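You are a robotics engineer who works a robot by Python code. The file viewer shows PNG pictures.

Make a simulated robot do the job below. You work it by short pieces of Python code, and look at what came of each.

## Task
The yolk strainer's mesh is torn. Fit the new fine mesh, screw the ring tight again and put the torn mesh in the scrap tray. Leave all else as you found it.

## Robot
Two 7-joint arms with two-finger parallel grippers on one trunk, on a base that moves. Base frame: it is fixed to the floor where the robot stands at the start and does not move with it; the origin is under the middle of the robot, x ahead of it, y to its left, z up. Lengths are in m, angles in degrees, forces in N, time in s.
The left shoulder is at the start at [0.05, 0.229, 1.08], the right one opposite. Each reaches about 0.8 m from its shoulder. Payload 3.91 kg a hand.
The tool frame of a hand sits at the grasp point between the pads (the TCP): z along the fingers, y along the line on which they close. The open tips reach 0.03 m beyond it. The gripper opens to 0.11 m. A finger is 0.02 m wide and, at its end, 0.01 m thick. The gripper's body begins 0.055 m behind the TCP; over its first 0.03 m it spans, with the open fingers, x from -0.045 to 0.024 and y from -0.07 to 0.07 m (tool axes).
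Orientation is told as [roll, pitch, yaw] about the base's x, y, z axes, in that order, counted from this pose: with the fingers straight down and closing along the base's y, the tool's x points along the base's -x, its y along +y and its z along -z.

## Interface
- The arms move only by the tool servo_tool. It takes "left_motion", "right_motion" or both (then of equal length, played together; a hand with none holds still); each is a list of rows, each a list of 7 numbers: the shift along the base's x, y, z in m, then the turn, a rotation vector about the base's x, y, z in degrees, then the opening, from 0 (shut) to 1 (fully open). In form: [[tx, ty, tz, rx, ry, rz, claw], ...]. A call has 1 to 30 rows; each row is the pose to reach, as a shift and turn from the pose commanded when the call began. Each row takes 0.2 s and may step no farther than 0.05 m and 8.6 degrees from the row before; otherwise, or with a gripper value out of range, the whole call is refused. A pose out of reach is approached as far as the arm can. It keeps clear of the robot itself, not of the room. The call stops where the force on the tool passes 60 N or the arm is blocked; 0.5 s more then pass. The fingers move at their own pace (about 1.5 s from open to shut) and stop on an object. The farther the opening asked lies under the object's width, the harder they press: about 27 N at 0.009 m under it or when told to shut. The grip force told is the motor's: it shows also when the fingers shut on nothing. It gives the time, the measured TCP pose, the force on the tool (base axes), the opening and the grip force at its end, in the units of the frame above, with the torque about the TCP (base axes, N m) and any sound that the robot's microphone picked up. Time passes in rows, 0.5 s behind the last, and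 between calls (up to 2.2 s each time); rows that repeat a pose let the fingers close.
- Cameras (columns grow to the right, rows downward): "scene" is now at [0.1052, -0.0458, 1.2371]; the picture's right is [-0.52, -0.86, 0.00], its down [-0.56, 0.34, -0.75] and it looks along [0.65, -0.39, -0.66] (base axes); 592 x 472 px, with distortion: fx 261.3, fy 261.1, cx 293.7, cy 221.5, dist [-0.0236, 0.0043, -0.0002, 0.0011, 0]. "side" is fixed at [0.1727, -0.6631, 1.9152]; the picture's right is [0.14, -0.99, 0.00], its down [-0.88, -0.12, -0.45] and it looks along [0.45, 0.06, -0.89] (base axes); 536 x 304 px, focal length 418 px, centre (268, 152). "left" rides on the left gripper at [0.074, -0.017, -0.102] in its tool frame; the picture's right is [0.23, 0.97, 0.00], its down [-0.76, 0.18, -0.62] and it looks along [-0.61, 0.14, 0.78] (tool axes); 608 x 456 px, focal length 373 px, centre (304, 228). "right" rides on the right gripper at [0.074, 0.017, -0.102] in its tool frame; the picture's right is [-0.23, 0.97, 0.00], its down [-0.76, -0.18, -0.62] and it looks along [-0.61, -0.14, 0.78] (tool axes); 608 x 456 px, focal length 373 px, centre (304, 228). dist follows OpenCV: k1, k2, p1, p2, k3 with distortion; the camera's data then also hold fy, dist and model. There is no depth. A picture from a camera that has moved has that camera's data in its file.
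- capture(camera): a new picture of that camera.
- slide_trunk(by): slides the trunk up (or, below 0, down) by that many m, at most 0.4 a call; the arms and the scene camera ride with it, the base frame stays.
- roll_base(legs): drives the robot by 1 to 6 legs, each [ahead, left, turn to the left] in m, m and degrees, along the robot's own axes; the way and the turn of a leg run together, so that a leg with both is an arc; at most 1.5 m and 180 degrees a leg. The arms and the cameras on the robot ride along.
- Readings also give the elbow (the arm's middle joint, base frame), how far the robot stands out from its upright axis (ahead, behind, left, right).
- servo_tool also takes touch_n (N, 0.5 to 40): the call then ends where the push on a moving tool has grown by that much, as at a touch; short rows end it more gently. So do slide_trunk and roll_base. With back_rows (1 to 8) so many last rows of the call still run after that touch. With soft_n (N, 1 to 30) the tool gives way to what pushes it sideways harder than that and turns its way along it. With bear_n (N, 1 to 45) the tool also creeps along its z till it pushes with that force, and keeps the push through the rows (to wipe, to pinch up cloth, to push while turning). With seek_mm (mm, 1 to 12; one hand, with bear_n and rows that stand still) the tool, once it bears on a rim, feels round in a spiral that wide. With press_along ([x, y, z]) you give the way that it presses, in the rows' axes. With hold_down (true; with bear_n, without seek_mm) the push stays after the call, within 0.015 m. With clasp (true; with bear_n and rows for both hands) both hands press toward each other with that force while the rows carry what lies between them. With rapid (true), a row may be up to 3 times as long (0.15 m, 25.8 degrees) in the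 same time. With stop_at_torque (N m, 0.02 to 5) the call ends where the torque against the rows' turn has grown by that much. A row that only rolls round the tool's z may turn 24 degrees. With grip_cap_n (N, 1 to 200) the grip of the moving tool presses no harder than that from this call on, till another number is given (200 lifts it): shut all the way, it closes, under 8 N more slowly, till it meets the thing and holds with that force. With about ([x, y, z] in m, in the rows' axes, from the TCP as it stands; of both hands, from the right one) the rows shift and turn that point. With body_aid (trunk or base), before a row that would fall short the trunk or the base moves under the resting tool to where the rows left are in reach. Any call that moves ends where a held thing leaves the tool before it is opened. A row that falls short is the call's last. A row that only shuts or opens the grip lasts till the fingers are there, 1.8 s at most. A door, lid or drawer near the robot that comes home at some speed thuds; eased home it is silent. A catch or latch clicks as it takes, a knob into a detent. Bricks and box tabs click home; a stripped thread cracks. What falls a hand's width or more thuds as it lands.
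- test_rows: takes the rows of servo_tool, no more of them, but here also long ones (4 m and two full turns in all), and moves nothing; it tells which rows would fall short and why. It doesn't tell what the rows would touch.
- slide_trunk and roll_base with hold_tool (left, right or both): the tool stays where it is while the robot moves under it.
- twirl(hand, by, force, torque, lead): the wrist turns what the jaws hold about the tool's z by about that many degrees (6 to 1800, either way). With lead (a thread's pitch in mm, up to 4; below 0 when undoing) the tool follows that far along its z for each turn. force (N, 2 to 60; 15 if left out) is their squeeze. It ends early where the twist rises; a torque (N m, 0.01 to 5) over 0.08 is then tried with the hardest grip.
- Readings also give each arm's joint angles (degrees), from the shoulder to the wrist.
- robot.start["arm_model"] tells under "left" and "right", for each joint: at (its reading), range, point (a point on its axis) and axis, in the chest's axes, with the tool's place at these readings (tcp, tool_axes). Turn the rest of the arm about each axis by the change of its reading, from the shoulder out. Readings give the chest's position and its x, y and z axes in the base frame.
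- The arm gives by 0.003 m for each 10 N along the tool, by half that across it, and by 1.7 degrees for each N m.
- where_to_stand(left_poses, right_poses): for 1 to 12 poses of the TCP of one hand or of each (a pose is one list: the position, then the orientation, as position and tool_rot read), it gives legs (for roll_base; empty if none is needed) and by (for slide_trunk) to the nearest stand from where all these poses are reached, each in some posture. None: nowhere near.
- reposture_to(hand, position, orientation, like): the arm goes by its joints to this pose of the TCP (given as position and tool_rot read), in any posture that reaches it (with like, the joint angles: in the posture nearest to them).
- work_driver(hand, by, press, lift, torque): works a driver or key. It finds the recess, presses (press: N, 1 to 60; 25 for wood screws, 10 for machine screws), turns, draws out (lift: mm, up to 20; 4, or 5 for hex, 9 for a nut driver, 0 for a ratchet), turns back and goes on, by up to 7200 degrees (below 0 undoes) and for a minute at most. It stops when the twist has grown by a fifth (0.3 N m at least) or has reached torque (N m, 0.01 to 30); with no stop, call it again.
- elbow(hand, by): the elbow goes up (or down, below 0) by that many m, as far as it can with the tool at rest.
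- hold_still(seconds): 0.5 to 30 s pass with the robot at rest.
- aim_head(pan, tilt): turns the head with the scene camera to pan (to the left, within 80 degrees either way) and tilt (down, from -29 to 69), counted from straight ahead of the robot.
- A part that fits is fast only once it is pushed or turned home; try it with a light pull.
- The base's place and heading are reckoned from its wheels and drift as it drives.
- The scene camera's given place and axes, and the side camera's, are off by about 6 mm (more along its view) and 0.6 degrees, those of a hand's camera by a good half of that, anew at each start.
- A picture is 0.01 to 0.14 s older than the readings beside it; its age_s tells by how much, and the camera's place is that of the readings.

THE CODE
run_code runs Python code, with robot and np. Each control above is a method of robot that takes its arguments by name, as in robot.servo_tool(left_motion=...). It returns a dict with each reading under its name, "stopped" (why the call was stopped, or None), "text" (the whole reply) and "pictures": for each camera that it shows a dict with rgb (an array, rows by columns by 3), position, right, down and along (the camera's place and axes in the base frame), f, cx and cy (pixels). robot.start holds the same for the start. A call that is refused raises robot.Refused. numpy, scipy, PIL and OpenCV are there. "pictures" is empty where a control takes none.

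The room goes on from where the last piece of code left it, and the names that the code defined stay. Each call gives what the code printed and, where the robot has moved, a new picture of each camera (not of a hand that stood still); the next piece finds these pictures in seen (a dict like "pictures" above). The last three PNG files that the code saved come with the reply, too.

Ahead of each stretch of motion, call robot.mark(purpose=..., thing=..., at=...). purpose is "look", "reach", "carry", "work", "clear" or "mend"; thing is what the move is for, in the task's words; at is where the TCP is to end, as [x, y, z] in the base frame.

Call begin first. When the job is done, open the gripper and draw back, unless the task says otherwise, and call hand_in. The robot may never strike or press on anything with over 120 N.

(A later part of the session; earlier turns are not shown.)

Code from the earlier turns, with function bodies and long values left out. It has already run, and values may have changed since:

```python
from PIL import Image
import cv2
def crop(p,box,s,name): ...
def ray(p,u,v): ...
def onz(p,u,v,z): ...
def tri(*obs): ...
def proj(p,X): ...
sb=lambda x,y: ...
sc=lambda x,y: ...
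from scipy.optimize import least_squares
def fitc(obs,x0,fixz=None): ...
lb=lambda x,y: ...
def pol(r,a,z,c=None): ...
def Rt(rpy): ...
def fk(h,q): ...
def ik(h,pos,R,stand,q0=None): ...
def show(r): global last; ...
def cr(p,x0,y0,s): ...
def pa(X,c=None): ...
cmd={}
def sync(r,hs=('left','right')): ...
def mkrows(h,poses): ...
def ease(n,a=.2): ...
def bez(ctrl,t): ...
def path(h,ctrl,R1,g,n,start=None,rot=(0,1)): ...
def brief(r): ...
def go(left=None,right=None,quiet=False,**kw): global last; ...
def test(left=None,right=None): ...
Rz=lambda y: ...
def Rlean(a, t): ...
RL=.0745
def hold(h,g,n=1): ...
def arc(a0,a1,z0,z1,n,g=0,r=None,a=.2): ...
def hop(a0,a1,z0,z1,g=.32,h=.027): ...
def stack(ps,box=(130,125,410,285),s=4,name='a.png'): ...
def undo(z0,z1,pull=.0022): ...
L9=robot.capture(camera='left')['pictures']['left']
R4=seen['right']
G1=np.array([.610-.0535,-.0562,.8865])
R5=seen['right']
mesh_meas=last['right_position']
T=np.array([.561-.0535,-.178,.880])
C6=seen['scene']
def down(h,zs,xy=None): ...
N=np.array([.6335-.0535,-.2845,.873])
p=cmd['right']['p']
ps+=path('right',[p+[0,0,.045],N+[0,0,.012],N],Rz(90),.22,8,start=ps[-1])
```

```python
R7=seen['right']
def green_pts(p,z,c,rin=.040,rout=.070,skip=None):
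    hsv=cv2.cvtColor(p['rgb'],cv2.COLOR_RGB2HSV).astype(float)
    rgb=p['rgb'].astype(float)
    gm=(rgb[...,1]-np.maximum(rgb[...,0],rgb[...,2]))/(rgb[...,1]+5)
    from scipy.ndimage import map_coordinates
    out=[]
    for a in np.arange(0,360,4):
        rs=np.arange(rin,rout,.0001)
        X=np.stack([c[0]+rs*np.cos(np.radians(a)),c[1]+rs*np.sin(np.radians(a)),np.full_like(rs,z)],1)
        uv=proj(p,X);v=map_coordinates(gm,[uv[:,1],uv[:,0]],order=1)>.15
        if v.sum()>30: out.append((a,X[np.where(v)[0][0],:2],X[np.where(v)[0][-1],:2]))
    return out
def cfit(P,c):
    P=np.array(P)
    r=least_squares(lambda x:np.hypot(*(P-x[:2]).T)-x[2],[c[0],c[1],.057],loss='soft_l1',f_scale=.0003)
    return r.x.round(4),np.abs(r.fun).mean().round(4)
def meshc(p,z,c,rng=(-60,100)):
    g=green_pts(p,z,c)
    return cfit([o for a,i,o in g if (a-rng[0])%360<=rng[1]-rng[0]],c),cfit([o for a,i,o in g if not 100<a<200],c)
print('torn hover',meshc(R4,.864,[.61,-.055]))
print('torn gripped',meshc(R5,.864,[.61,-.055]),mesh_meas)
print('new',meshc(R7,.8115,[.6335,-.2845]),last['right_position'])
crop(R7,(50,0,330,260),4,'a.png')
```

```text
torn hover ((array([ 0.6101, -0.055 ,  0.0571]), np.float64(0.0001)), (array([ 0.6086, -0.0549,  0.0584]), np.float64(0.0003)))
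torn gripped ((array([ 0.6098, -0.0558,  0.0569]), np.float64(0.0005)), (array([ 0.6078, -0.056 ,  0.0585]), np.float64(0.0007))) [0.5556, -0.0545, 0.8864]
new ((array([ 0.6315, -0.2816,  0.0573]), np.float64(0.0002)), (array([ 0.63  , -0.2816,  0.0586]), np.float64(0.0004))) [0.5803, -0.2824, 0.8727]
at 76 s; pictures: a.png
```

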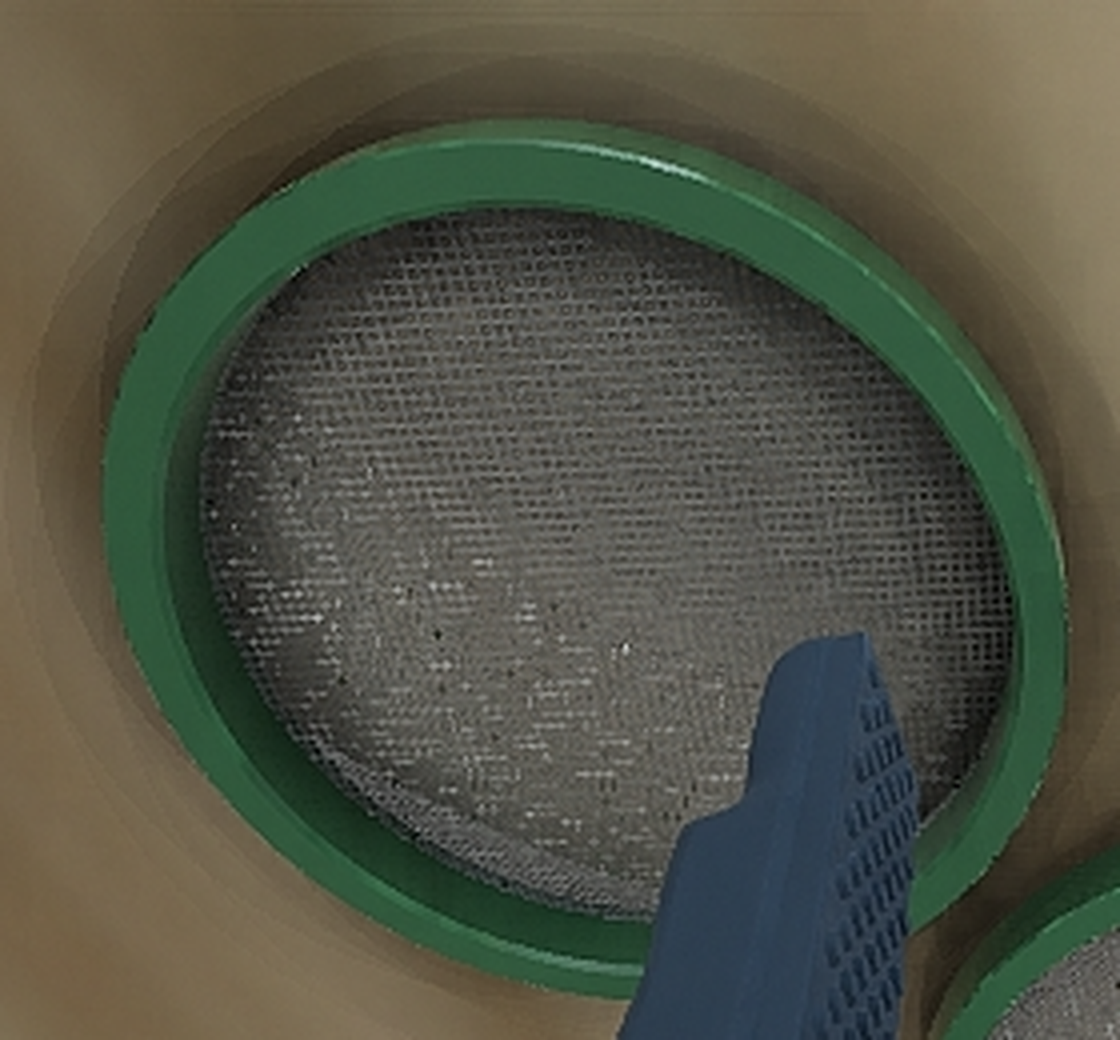

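```python
G2=np.array([.5775,-.2828,.8345])
robot.mark(purpose='reach',thing='new fine mesh',at=list(G2))
ps=path('right',[[G2[0],G2[1],.855],G2],Rz(90),.22,5)
r=go(right=ps+[(G2,Rz(90),.22),(G2,Rz(90),0)])
```

```text
t 78.9 stopped: None
   left_position: [0.5191, 0.1493, 0.9598]
   left_tool_rot: [0.1, 0.1, 11.9]
   left_wrist_force: [-0.4, -0.3, -1.3]
   left_mean force: [0.06, 0.03, -1.17]
   left_ft_torque: [-0.02, 0.08, -0.01]
   left_finger_gap: 0.0112
   left_gripper_force: 27.2
   left_joint angles: [75.4, 48.7, -72.9, 121.9, 85.0, -100.2, 77.2]
   left_elbow: [0.3789, 0.4101, 1.0996]
   right_position: [0.5774, -0.2811, 0.8335]
   right_tool_rot: [-0.1, 0.0, 90.1]
   right_wrist_force: [-1.6, 0.7, -1.0]
   right_mean force: [0.05, -0.01, 0.11]
   right_ft_torque: [-0.05, 0.01, -0.04]
   right_finger_gap: 0.0065
   right_gripper_force: 26.9
   right_joint angles: [60.8, 60.5, -79.2, 114.9, 70.9, -82.6, -29.7]
   right_elbow: [0.4141, -0.5298, 1.0654]
   right joints allow a turn about the tool's z of: [200.0, -140.0]
at 79 s; pictures: scene, right, side
```

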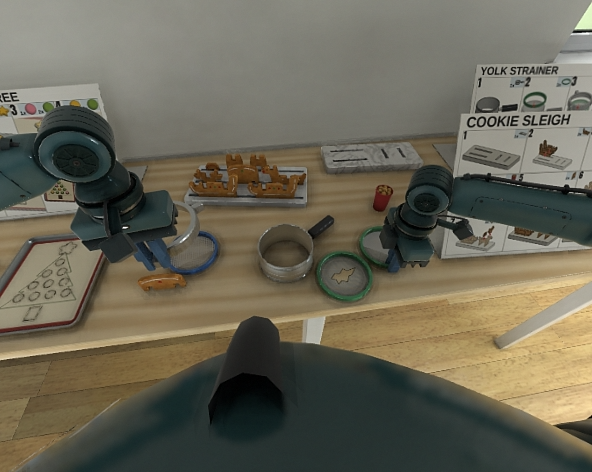

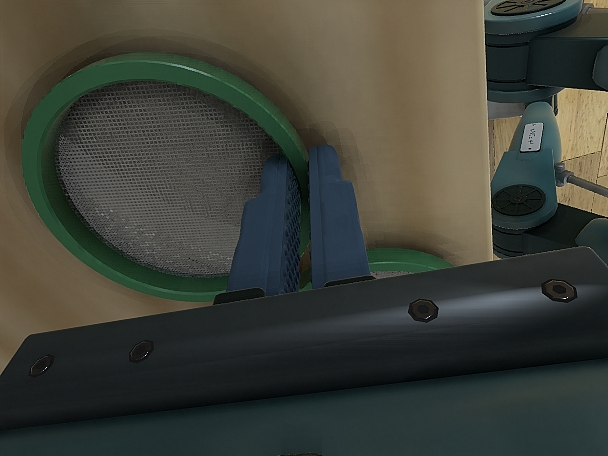

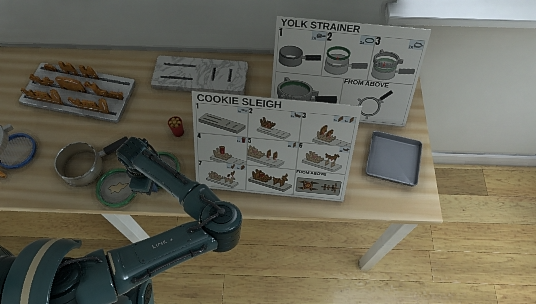

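```python
robot.mark(purpose='carry',thing='new fine mesh',at=list(G1))
H=G1+[0,0,.009]
ps=path('right',[G2+[0,0,.07],G2+[0,.03,.10],H+[0,-.03,.035],H+[0,0,.02],H],Rz(90),0,14)
print(np.array([p[0] for p in ps]).round(3))
r=go(right=ps)
R8=robot.capture(camera='right')['pictures']['right']
print(meshc(R8,r['right_position'][2]-.0220,[.61,-.055]))
stack([R5,R8],box=(0,0,340,310),s=2.5)
```

```text
[[ 0.577 -0.283  0.844]
 [ 0.577 -0.28   0.861]
 [ 0.577 -0.271  0.882]
 [ 0.575 -0.254  0.898]
 [ 0.573 -0.23   0.91 ]
 [ 0.57  -0.201  0.917]
 [ 0.567 -0.17   0.921]
 [ 0.564 -0.138  0.922]
 [ 0.561 -0.109  0.92 ]
 [ 0.559 -0.085  0.916]
 [ 0.557 -0.068  0.91 ]
 [ 0.557 -0.059  0.904]
 [ 0.557 -0.056  0.898]
 [ 0.556 -0.056  0.896]]
t 82.0 stopped: None
   left_position: [0.5192, 0.1493, 0.9597]
   left_tool_rot: [0.1, 0.1, 11.9]
   left_wrist_force: [0.4, -0.5, -1.9]
   left_ft_torque: [0.0, 0.13, 0.02]
   left_finger_gap: 0.0112
   left_gripper_force: 27.6
   left_joint angles: [75.5, 48.7, -72.8, 121.9, 85.2, -100.4, 77.3]
   left_elbow: [0.3798, 0.4088, 1.0988]
   right_position: [0.5562, -0.0559, 0.8962]
   right_tool_rot: [-0.1, 0.0, 90.1]
   right_wrist_force: [-0.5, 0.3, -0.1]
   right_ft_torque: [0.04, 0.01, 0.02]
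   right_finger_gap: 0.0065
   right_gripper_force: 26.9
   right_joint angles: [71.6, 21.6, -81.1, 106.0, 74.1, -96.4, -1.9]
   right_elbow: [0.5265, -0.353, 1.0581]
   right joints allow a turn about the tool's z of: [180.0, -170.0]
((array([ 0.6073, -0.0572,  0.056 ]), np.float64(0.0006)), (array([ 0.6053, -0.0576,  0.0576]), np.float64(0.0008)))
at 82 s; pictures: scene, right, side, a.png
```

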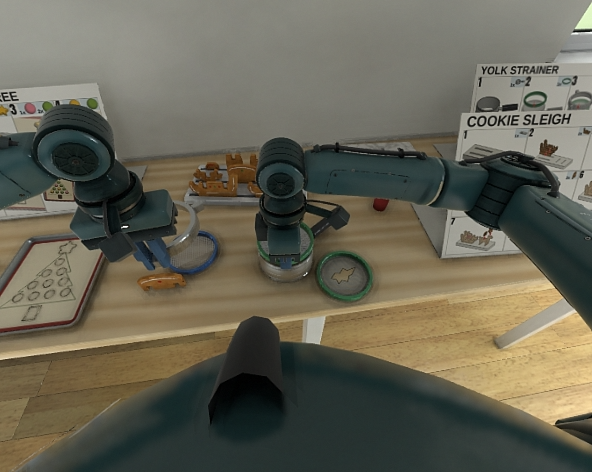

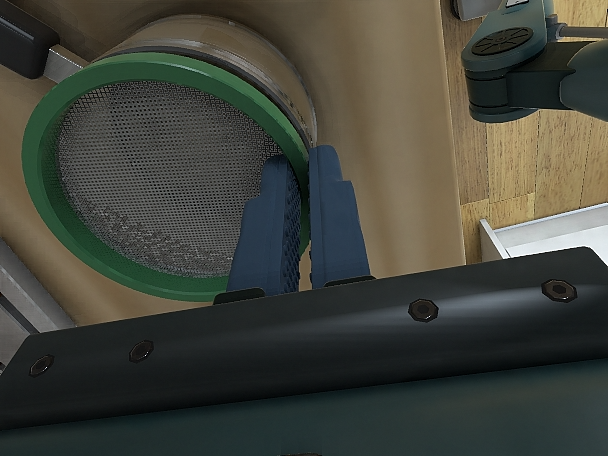

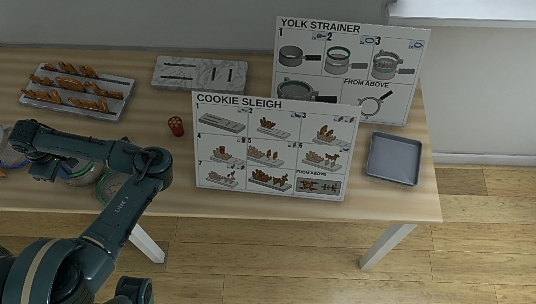

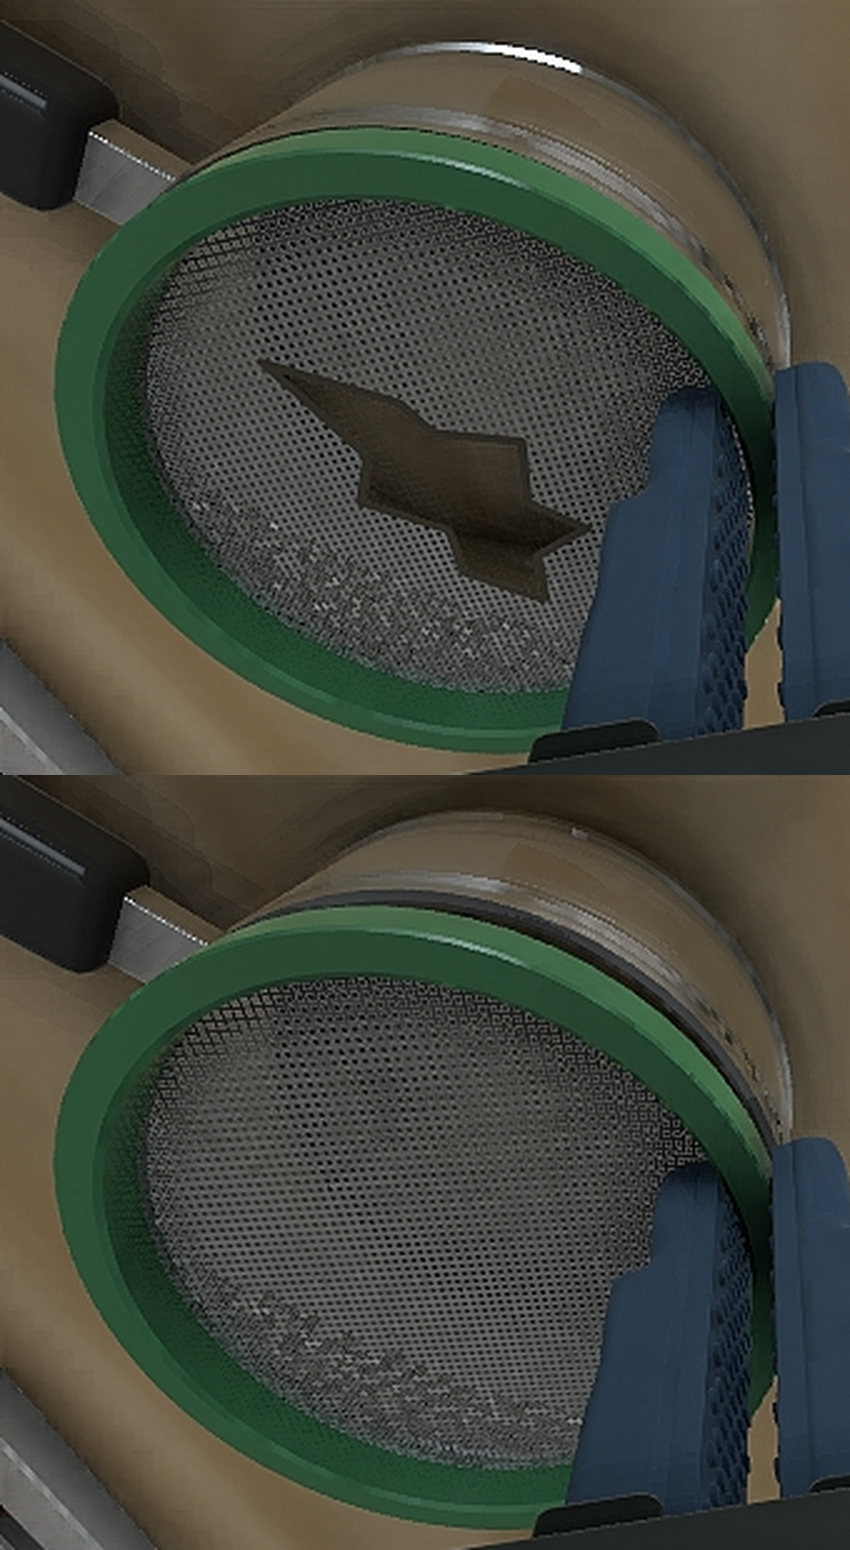

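```python
for p in (R5,R8): print(p['position'],p['along'],p['right'])
def gmask(p):
    rgb=p['rgb'].astype(float);return ((rgb[...,1]-np.maximum(rgb[...,0],rgb[...,2]))/(rgb[...,1]+5)>.15)
a,b=gmask(R5),gmask(R8)
im=np.stack([a*255,b*255,b*255],-1).astype(np.uint8)[30:320,0:340]
Image.fromarray(im).resize((1020,870),Image.NEAREST).save('a.png')
for z in (.8738,): print(meshc(R8,z,[.61,-.056],(-20,100)),meshc(R5,.864,[.61,-.056],(-20,100)))
crop(R8,(40,0,330,170),4,'b.png')
```

```text
[ 0.5387 -0.1298  0.9875] [ 0.1438  0.6062 -0.7822] [-0.9735  0.2288 -0.0016]
[ 0.5377 -0.1305  0.9961] [ 0.1397  0.6068 -0.7825] [-0.9738  0.2273  0.0023]
((array([ 0.6082, -0.0565,  0.0554]), np.float64(0.0009)), (array([ 0.6056, -0.0573,  0.0577]), np.float64(0.0009))) ((array([ 0.6106, -0.0554,  0.0562]), np.float64(0.0007)), (array([ 0.6078, -0.0562,  0.0585]), np.float64(0.0007)))
at 82 s; pictures: a.png, b.png
```

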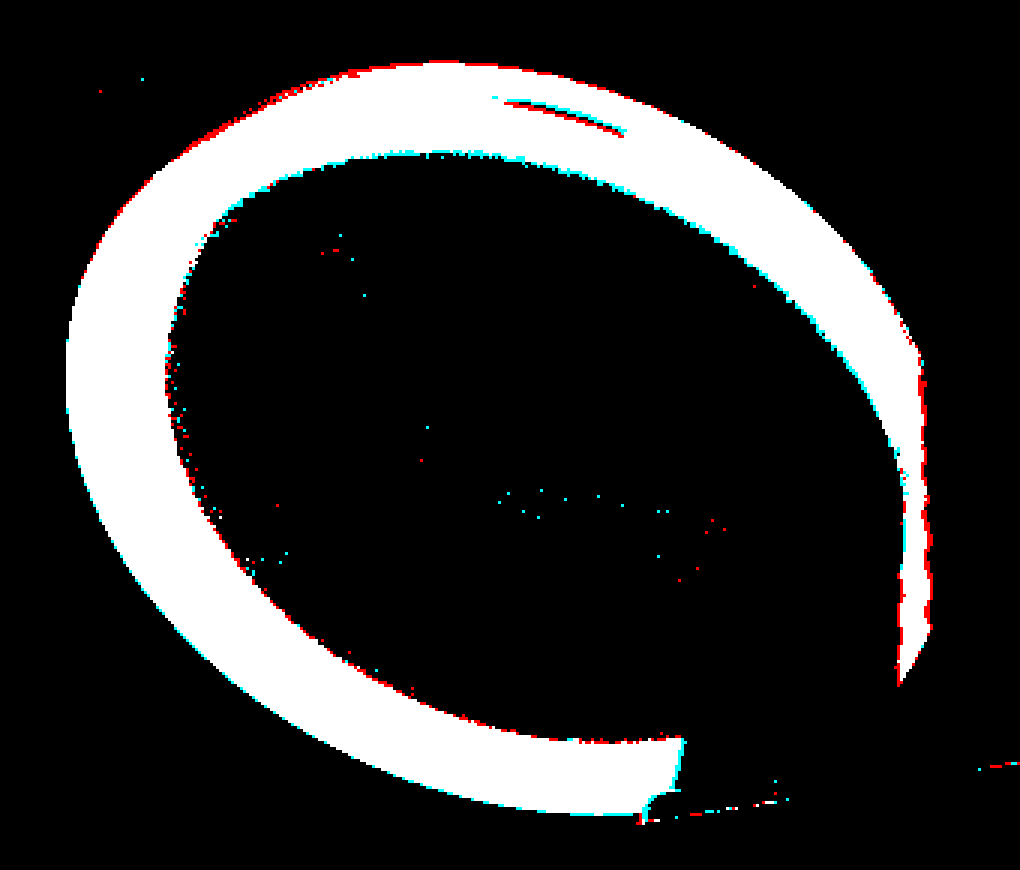

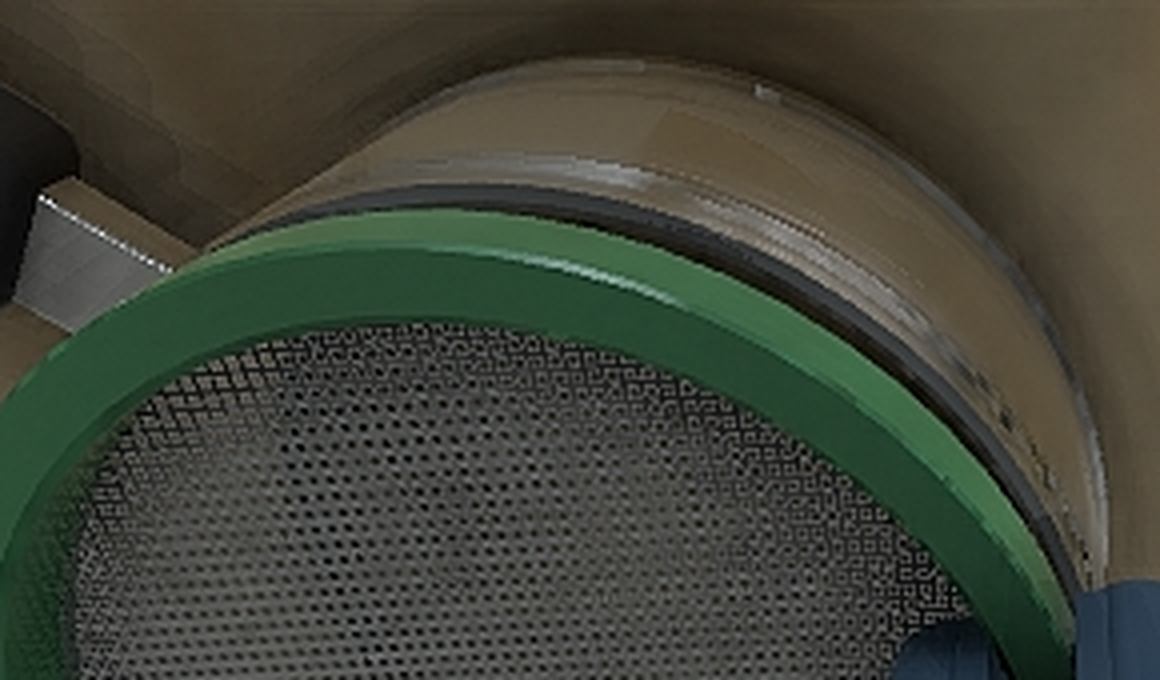

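```python
def warp_to(pa_,pb,z,dpos,box):
    # view of pb's plane z re-rendered into pa_'s pixels, same axes, camera shifted by dpos
    q=dict(pa_);q['position']=pa_['position']+dpos
    us,vs=np.meshgrid(np.arange(box[0],box[2]),np.arange(box[1],box[3]))
    d=pa_['along']+((us-pa_['cx'])/pa_['f'])[...,None]*pa_['right']+((vs-pa_['cy'])/pa_['f'])[...,None]*pa_['down']
    X=pa_['position']+d*((z-pa_['position'][2])/d[...,2])[...,None]
    uv=proj(q,X.reshape(-1,3)).reshape(*us.shape,2).astype(np.float32)
    return cv2.remap(pb['rgb'],uv[...,0],uv[...,1],cv2.INTER_LINEAR)
def ncc(a,b):
    a=a.astype(float).mean(2);b=b.astype(float).mean(2);a-=a.mean();b-=b.mean();return (a*b).sum()/np.sqrt((a*a).sum()*(b*b).sum())
from scipy.optimize import minimize
for name,box,z in [('neck',(15,42,52,84),.827),('edge',(440,130,475,240),.80)]:
    ref=R5['rgb'][box[1]:box[3],box[0]:box[2]]
    for dz in (.0085,.009,.0098):
        f=lambda x:-ncc(ref,warp_to(R5,R8,z,np.array([x[0]/1e3,x[1]/1e3,dz]),box))
        o=minimize(f,[0,0],method='Nelder-Mead',options=dict(initial_simplex=[[0,0],[1,0],[0,1]]));print(name,dz,o.x.round(2),round(o.fun,3))
```

```text
neck 0.0085 [ 0.7  -0.66] -0.966
neck 0.009 [ 0.38 -0.71] -0.966
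neck 0.0098 [-0.16 -0.77] -0.966
edge 0.0085 [ 0.35 -5.25] -0.792
edge 0.009 [-0.01  1.01] -0.653
edge 0.0098 [0.22 0.34] -0.652
at 82 s; pictures: none, as the robot has not moved
```

```python
xy=G1[:2]+[-.0001,.0008]
r=go(right=down('right',[.893,.8905,.8885,.887,.886,.885,.884,.883,.882],xy),touch_n=2.5)
R9=robot.capture(camera='right')['pictures']['right']
stack([R5,R9],box=(0,0,340,170),s=3.5)
box=(15,42,52,84);ref=R5['rgb'][box[1]:box[3],box[0]:box[2]]
for dz in (-.001,0,.001):
    f=lambda x:-ncc(ref,warp_to(R5,R9,.827,np.array([x[0]/1e3,x[1]/1e3,dz]),box))
    o=minimize(f,[0,0],method='Nelder-Mead',options=dict(initial_simplex=[[0,0],[1,0],[0,1]]));print(dz,o.x.round(2),round(o.fun,3))
```

```text
t 83.6 stopped: stopped in row 5 (right hand): the force on the tool changed by as much as was asked; the commanded pose now lies on the row's line, as far along as the tool got
   left_position: [0.5191, 0.1493, 0.9598]
   left_tool_rot: [0.1, 0.1, 11.9]
   left_wrist_force: [-0.4, 0.0, -0.5]
   left_ft_torque: [-0.04, 0.09, 0.01]
   left_finger_gap: 0.0112
   left_gripper_force: 27.1
   left_joint angles: [75.5, 48.7, -72.8, 121.9, 85.2, -100.4, 77.3]
   left_elbow: [0.3798, 0.4088, 1.0988]
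   right_position: [0.5552, -0.0549, 0.8885]
   right_tool_rot: [0.0, 0.1, 90.0]
   right_wrist_force: [0.0, -0.4, 0.0]
   right_ft_torque: [-0.01, 0.03, -0.06]
   right_finger_gap: 0.0065
   right_gripper_force: 27.6
   right_joint angles: [70.9, 21.5, -81.6, 105.5, 73.3, -95.8, -2.1]
   right_elbow: [0.5263, -0.3535, 1.0545]
   right joints allow a turn about the tool's z of: [180.0, -170.0]
   stopped in row 5 (right hand): the force on the tool changed by as much as was asked; the commanded pose now lies on the row's line, as far along as the tool got
-0.001 [ 2.08 -0.13] -0.943
0 [ 1.18 -0.06] -0.941
0.001 [ 0.49 -0.15] -0.942
at 84 s; pictures: scene, right, side, a.png
```

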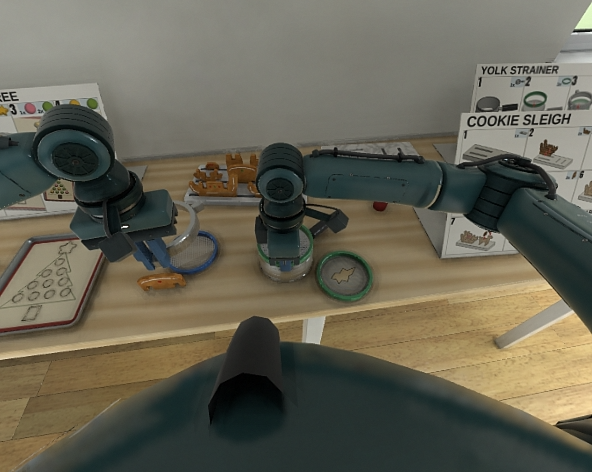

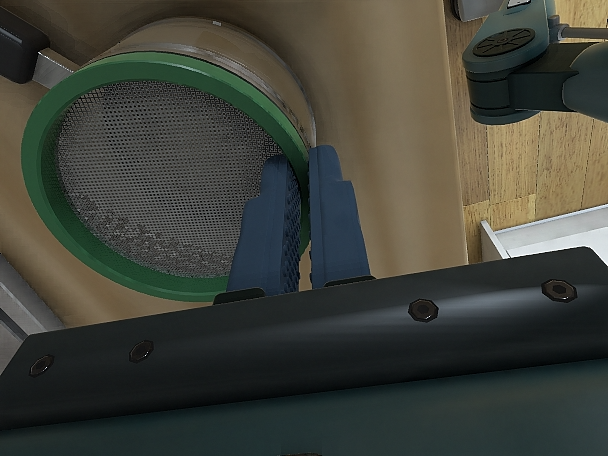

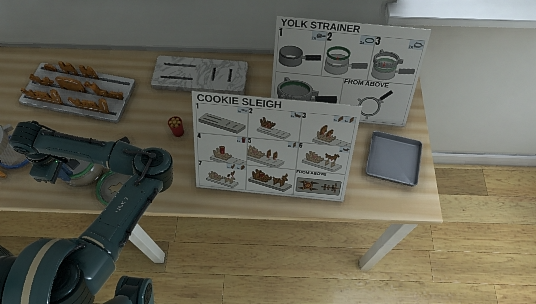

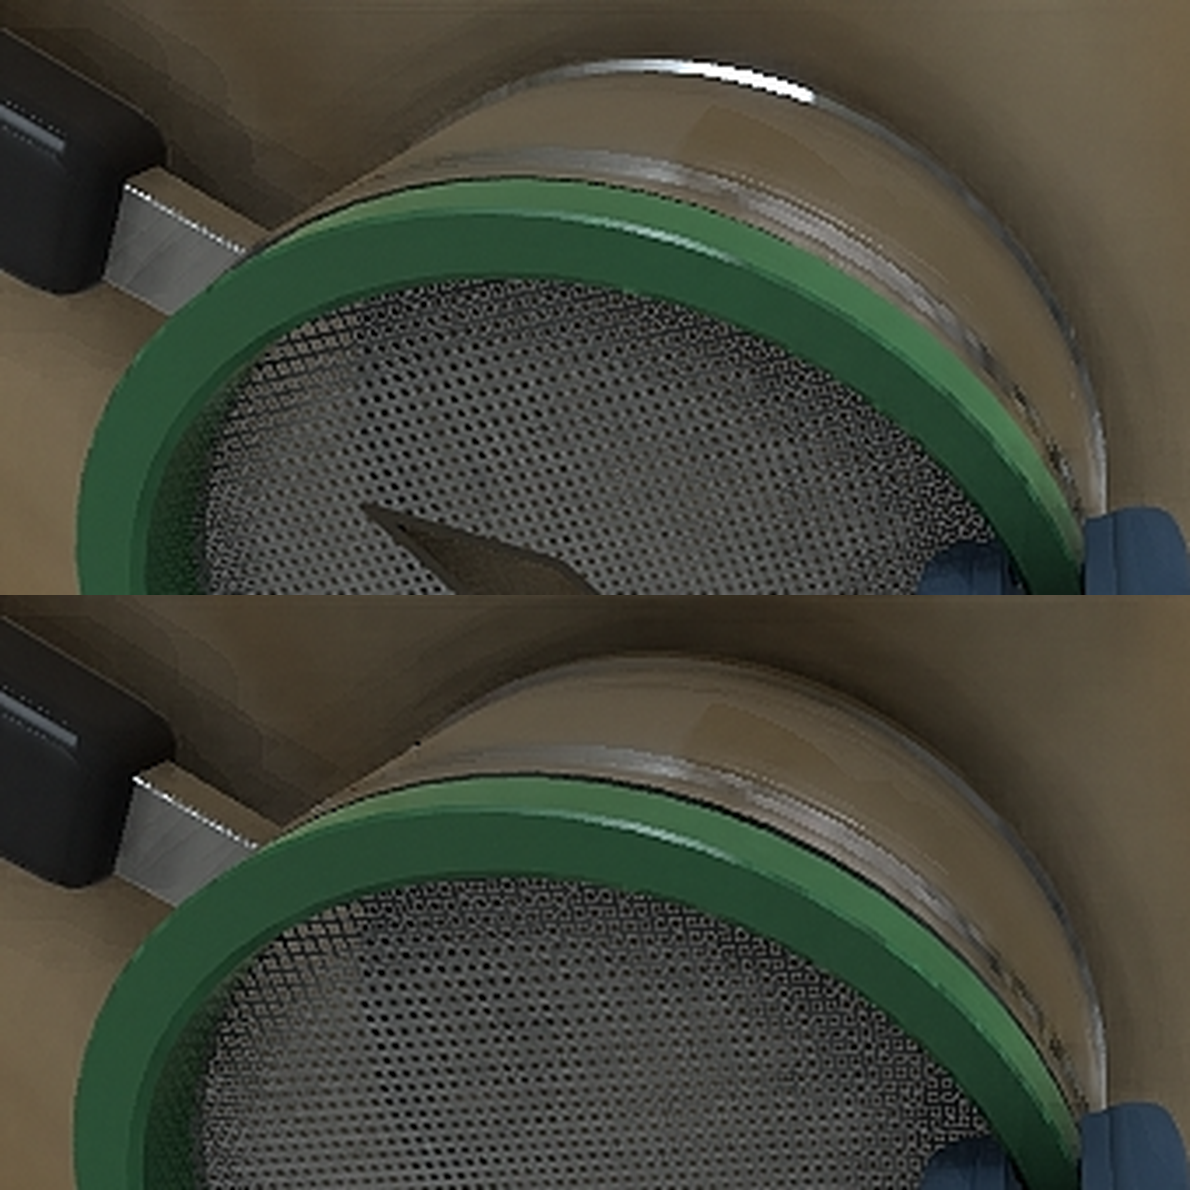

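```python
r=go(right=down('right',[.887,.8858,.8858,.8858]))
R9=robot.capture(camera='right')['pictures']['right']
stack([R5,R9],box=(0,0,340,170),s=3.5)
for dz in (-.001,0,.001):
    f=lambda x:-ncc(ref,warp_to(R5,R9,.827,np.array([x[0]/1e3,x[1]/1e3,dz]),box))
    o=minimize(f,[0,0],method='Nelder-Mead',options=dict(initial_simplex=[[0,0],[1,0],[0,1]]));print(dz,o.x.round(2),round(o.fun,3))
```

```text
t 84.4 stopped: None
   left_position: [0.5191, 0.1493, 0.9598]
   left_tool_rot: [0.1, 0.1, 11.9]
   left_wrist_force: [0.1, -0.3, -2.6]
   left_mean force: [-0.44, 0.04, -1.23]
   left_ft_torque: [-0.01, 0.1, 0.03]
   left_finger_gap: 0.0112
   left_gripper_force: 26.9
   left_joint angles: [75.5, 48.7, -72.8, 121.9, 85.2, -100.4, 77.3]
   left_elbow: [0.3798, 0.4088, 1.0988]
   right_position: [0.5558, -0.0553, 0.8869]
   right_tool_rot: [-0.1, 0.0, 90.1]
   right_wrist_force: [-0.7, 0.7, -0.2]
   right_mean force: [0.17, -0.45, -0.26]
   right_ft_torque: [0.0, 0.03, -0.03]
   right_finger_gap: 0.0065
   right_gripper_force: 26.9
   right_joint angles: [70.8, 21.5, -81.7, 105.5, 73.0, -95.6, -2.2]
   right_elbow: [0.5239, -0.3552, 1.0507]
   right joints allow a turn about the tool's z of: [180.0, -170.0]
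-0.001 [ 1.5  -0.03] -0.965
0 [ 0.79 -0.11] -0.966
0.001 [ 0.12 -0.2 ] -0.965
at 84 s; pictures: scene, side, a.png
```

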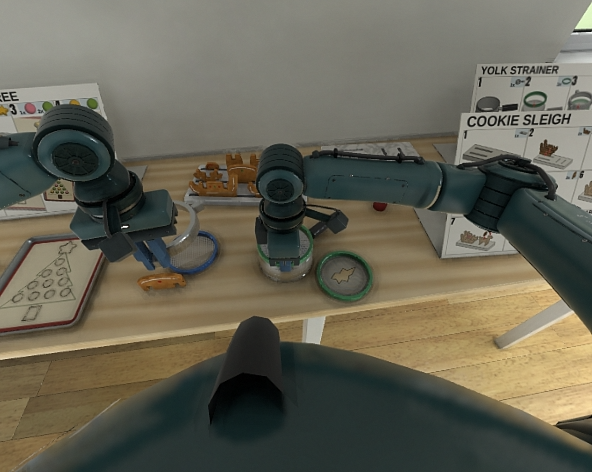

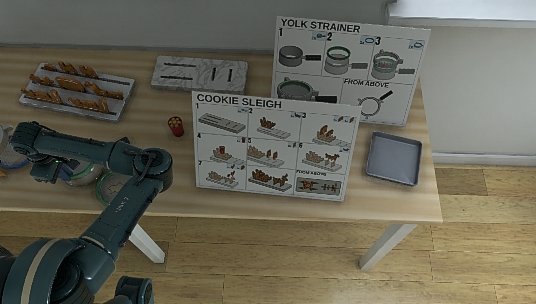

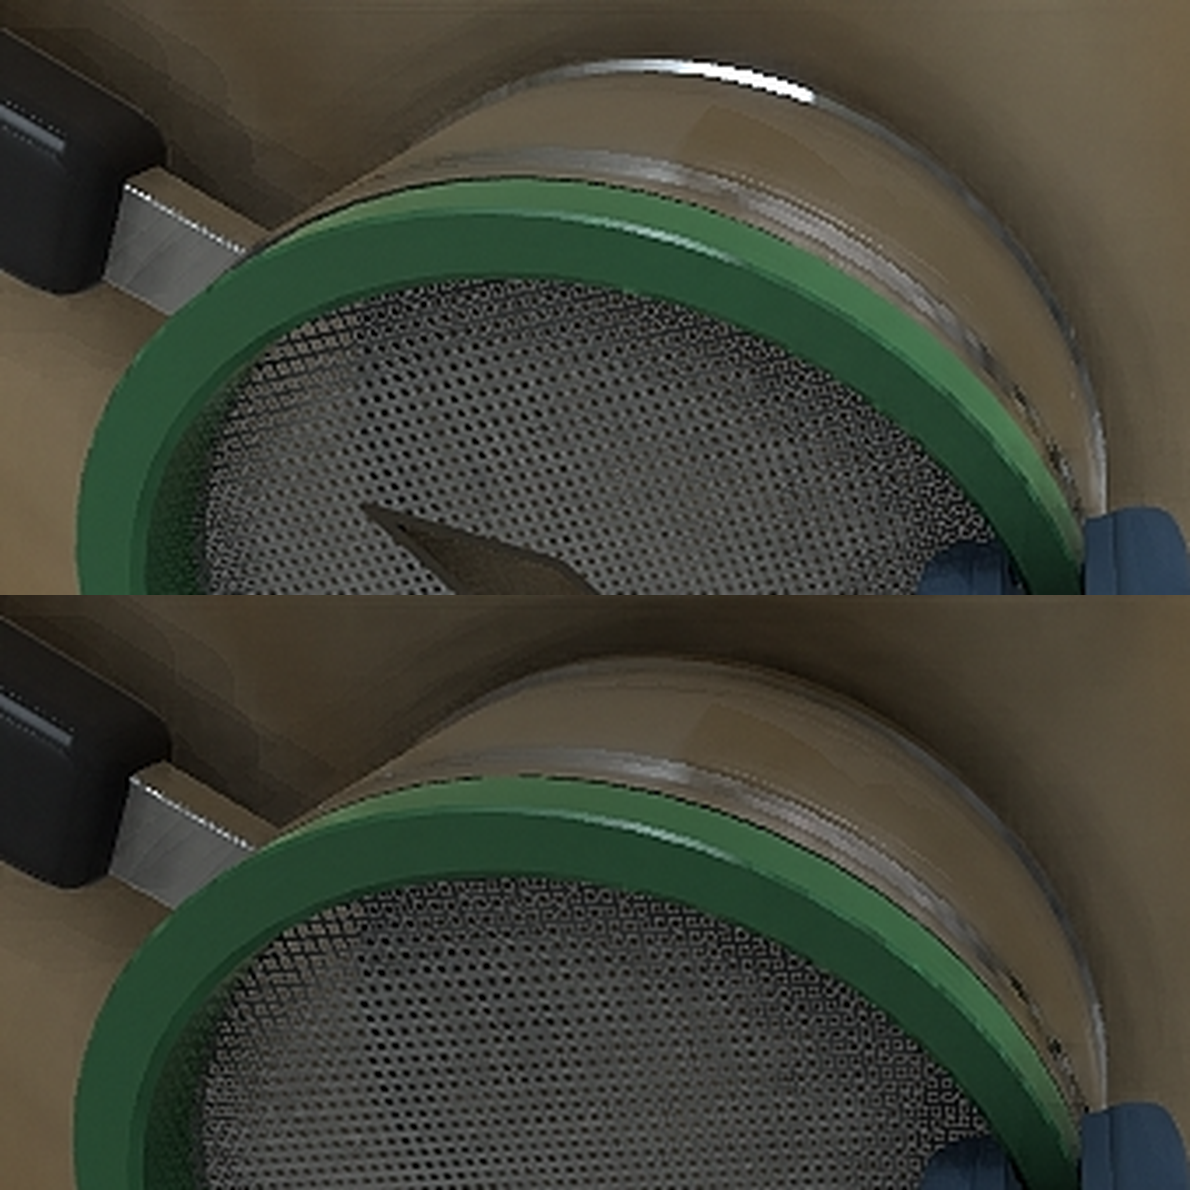

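```python
r=go(right=down('right',[.8849,.8849]),quiet=True);print(r['right_position'],r['right_wrist_force'],r['right_ft_torque'])
robot.mark(purpose='clear',thing='new fine mesh',at=list(pol(.0545,180,.925)))
p=cmd['right']['p']
r=go(right=hold('right',.22)+path('right',[[p[0],p[1],.925]],Rz(90),.22,5))
R10=robot.capture(camera='right')['pictures']['right']
stack([R4,R10],box=(50,0,330,250),s=3)
print(meshc(R4,.864,[.61,-.055]),meshc(R10,.864,[.61,-.055]))
```

```text
[0.5557, -0.0552, 0.8864] [-0.4, -1.2, 1.6] [0.02, 0.01, 0.01]
t 86.7 stopped: None
   left_position: [0.5191, 0.1493, 0.9598]
   left_tool_rot: [0.1, 0.1, 11.9]
   left_wrist_force: [0.7, 0.3, -1.3]
   left_ft_torque: [-0.02, 0.1, 0.02]
   left_finger_gap: 0.0112
   left_gripper_force: 26.7
   left_joint angles: [75.5, 48.7, -72.8, 121.9, 85.2, -100.4, 77.3]
   left_elbow: [0.3798, 0.4088, 1.0988]
   right_position: [0.5566, -0.0551, 0.9252]
   right_tool_rot: [-0.1, 0.0, 90.1]
   right_wrist_force: [-0.3, 0.6, 0.3]
   right_ft_torque: [0.0, -0.01, 0.0]
   right_finger_gap: 0.0245
   right_gripper_force: 0.0
   right_joint angles: [74.1, 21.1, -78.4, 106.7, 77.2, -99.5, -1.0]
   right_elbow: [0.5302, -0.3521, 1.0691]
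   right joints allow a turn about the tool's z of: [180.0, -170.0]
((array([ 0.6101, -0.055 ,  0.0571]), np.float64(0.0001)), (array([ 0.6086, -0.0549,  0.0584]), np.float64(0.0003))) ((array([ 0.6099, -0.0538,  0.0574]), np.float64(0.0002)), (array([ 0.6082, -0.0539,  0.0587]), np.float64(0.0004)))
at 87 s; pictures: scene, right, side, a.png
```

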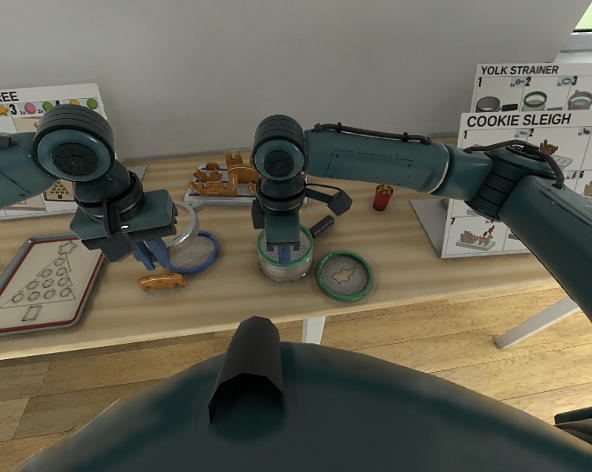

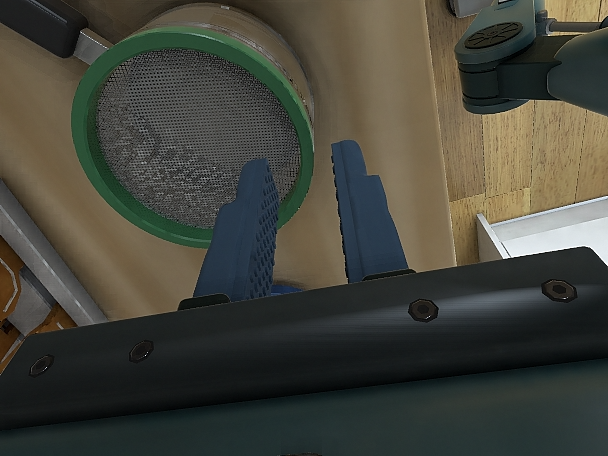

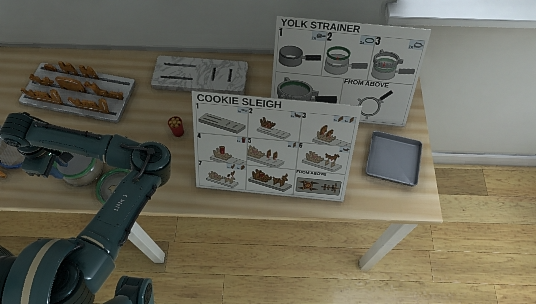

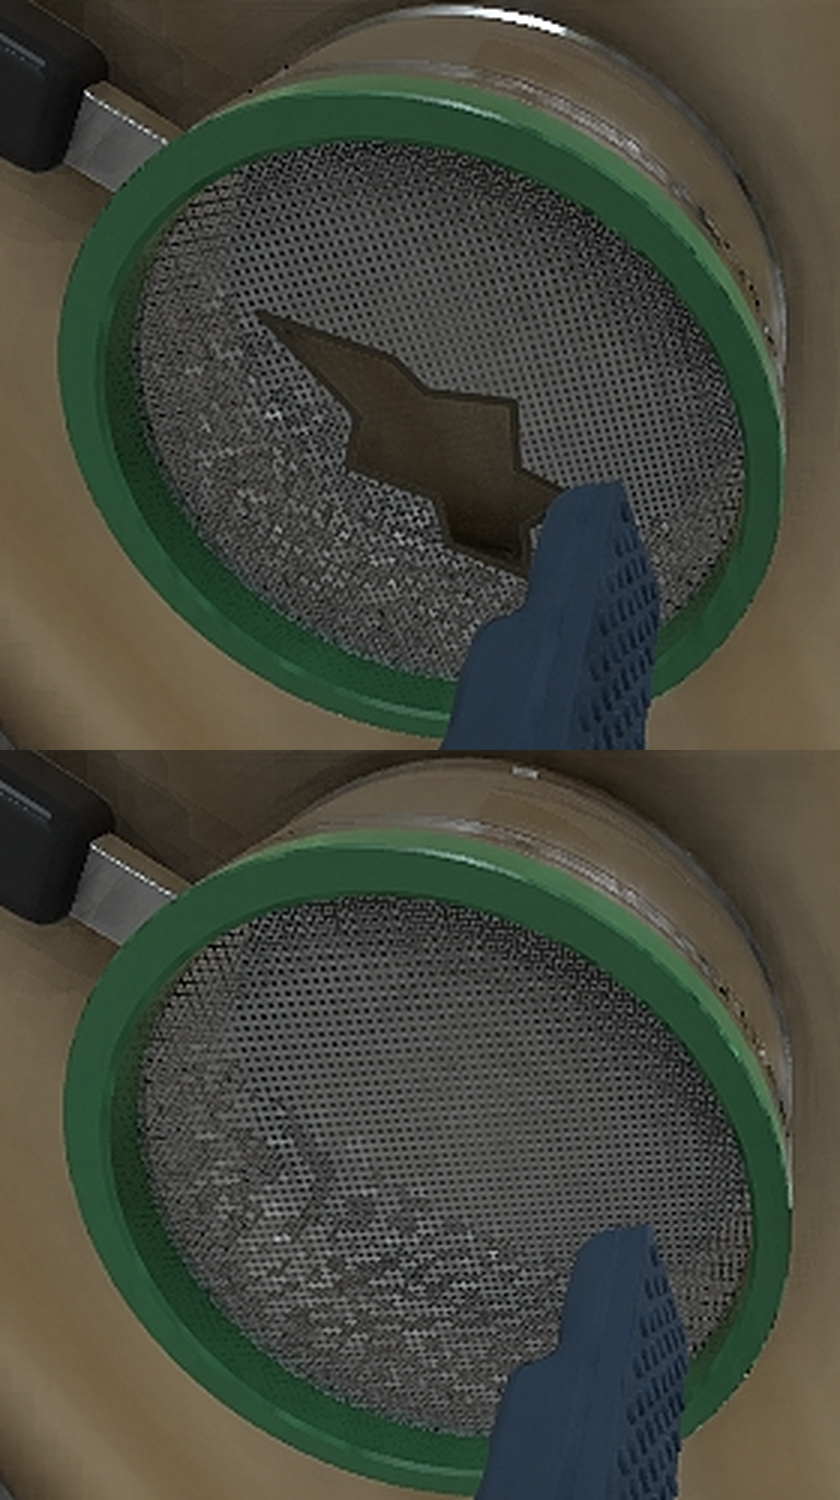

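```python
Hp=np.array([.6950,-.1522,.838]);RH=Rlean(-48.4,15);ax=RH[:,2]
Rp=path('right',[[.60,-.11,.945],Hp-ax*.10,Hp-ax*.045],RH,.36,11)
Rp+=path('right',[Hp],RH,.36,4,start=Rp[-1])
Lh=pol(RL,192,.910)
Lp=hold('left',0,5)+path('left',[[.53,.02,.96],Lh+[0,0,.04],Lh],Rz(12),0,12)
test(Lp,Rp+[Rp[-1]]*(len(Lp)-len(Rp)))
robot.mark(purpose='carry',thing='ring',at=list(Lh))
r=go(Lp,Rp)
```

```text
every row is in reach
t 91.1 stopped: None
   left_position: [0.5375, -0.0721, 0.9113]
   left_tool_rot: [0.1, 0.2, 12.0]
   left_wrist_force: [0.0, 0.0, -1.2]
   left_ft_torque: [-0.03, 0.07, 0.04]
   left_finger_gap: 0.0112
   left_gripper_force: 27.0
   left_joint angles: [76.9, 8.0, -85.1, 99.2, 77.8, -95.1, 96.0]
   left_elbow: [0.488, 0.2227, 1.0808]
   right_position: [0.6971, -0.1526, 0.8378]
   right_tool_rot: [-0.2, -15.1, 131.5]
   right_wrist_force: [-0.5, -0.3, -0.1]
   right_ft_torque: [-0.03, 0.04, 0.01]
   right_finger_gap: 0.0396
   right_gripper_force: 0.0
   right_joint angles: [67.2, 29.3, -75.0, 72.1, 85.2, -85.7, -85.8]
   right_elbow: [0.5096, -0.3953, 1.0458]
   left joints allow a turn about the tool's z of: [270.0, -80.0]
   right joints allow a turn about the tool's z of: [260.0, -80.0]
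at 91 s; pictures: scene, right, left, side
```

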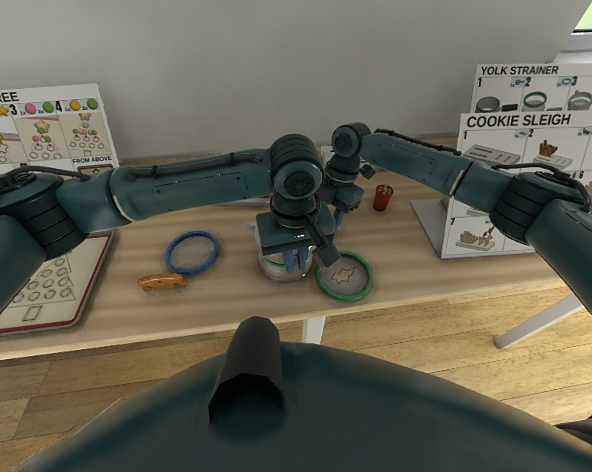

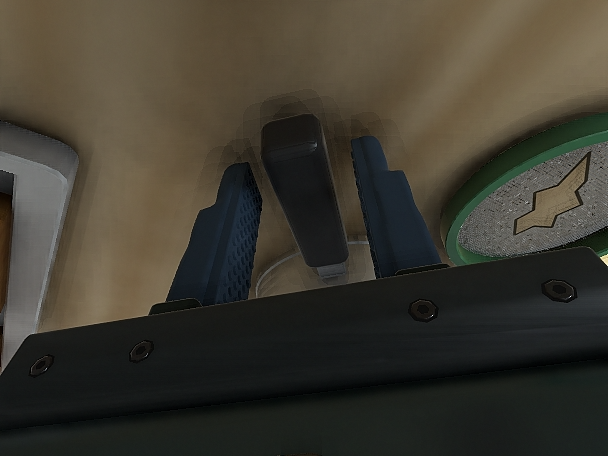

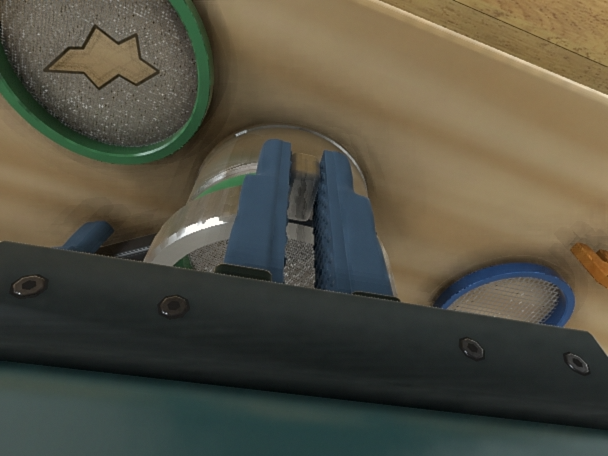

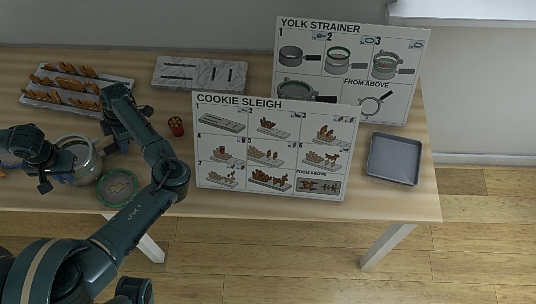

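```python
robot.mark(purpose='reach',thing='strainer handle',at=list(Hp))
Hp2=Hp+[-.0010,.0004,0]
r=go(right=[(Hp2,RH,.30),(Hp2,RH,0),(Hp2,RH,0)])
L11=robot.capture(camera='left')['pictures']['left']
stack([L9,L11],box=(130,110,410,285),s=4)
```

```text
t 92.0 stopped: None
   left_position: [0.5375, -0.0723, 0.9113]
   left_tool_rot: [0.1, 0.1, 11.9]
   left_wrist_force: [-0.9, 0.2, -0.9]
   left_mean force: [0.38, -0.36, -1.0]
   left_ft_torque: [-0.03, 0.1, 0.0]
   left_finger_gap: 0.0112
   left_gripper_force: 26.4
   left_joint angles: [76.9, 8.0, -85.1, 99.2, 77.7, -95.1, 96.0]
   left_elbow: [0.488, 0.2227, 1.0808]
   right_position: [0.6943, -0.1511, 0.8373]
   right_tool_rot: [-0.3, -15.1, 131.5]
   right_wrist_force: [0.2, 0.1, 0.3]
   right_mean force: [0.86, -0.35, -0.36]
   right_ft_torque: [0.02, -0.02, -0.04]
   right_finger_gap: 0.0216
   right_gripper_force: 27.2
   right_joint angles: [67.0, 29.5, -75.0, 72.5, 85.1, -85.5, -85.6]
   right_elbow: [0.5075, -0.3952, 1.0457]
   right joints allow a turn about the tool's z of: [260.0, -80.0]
at 92 s; pictures: scene, right, side, a.png
```

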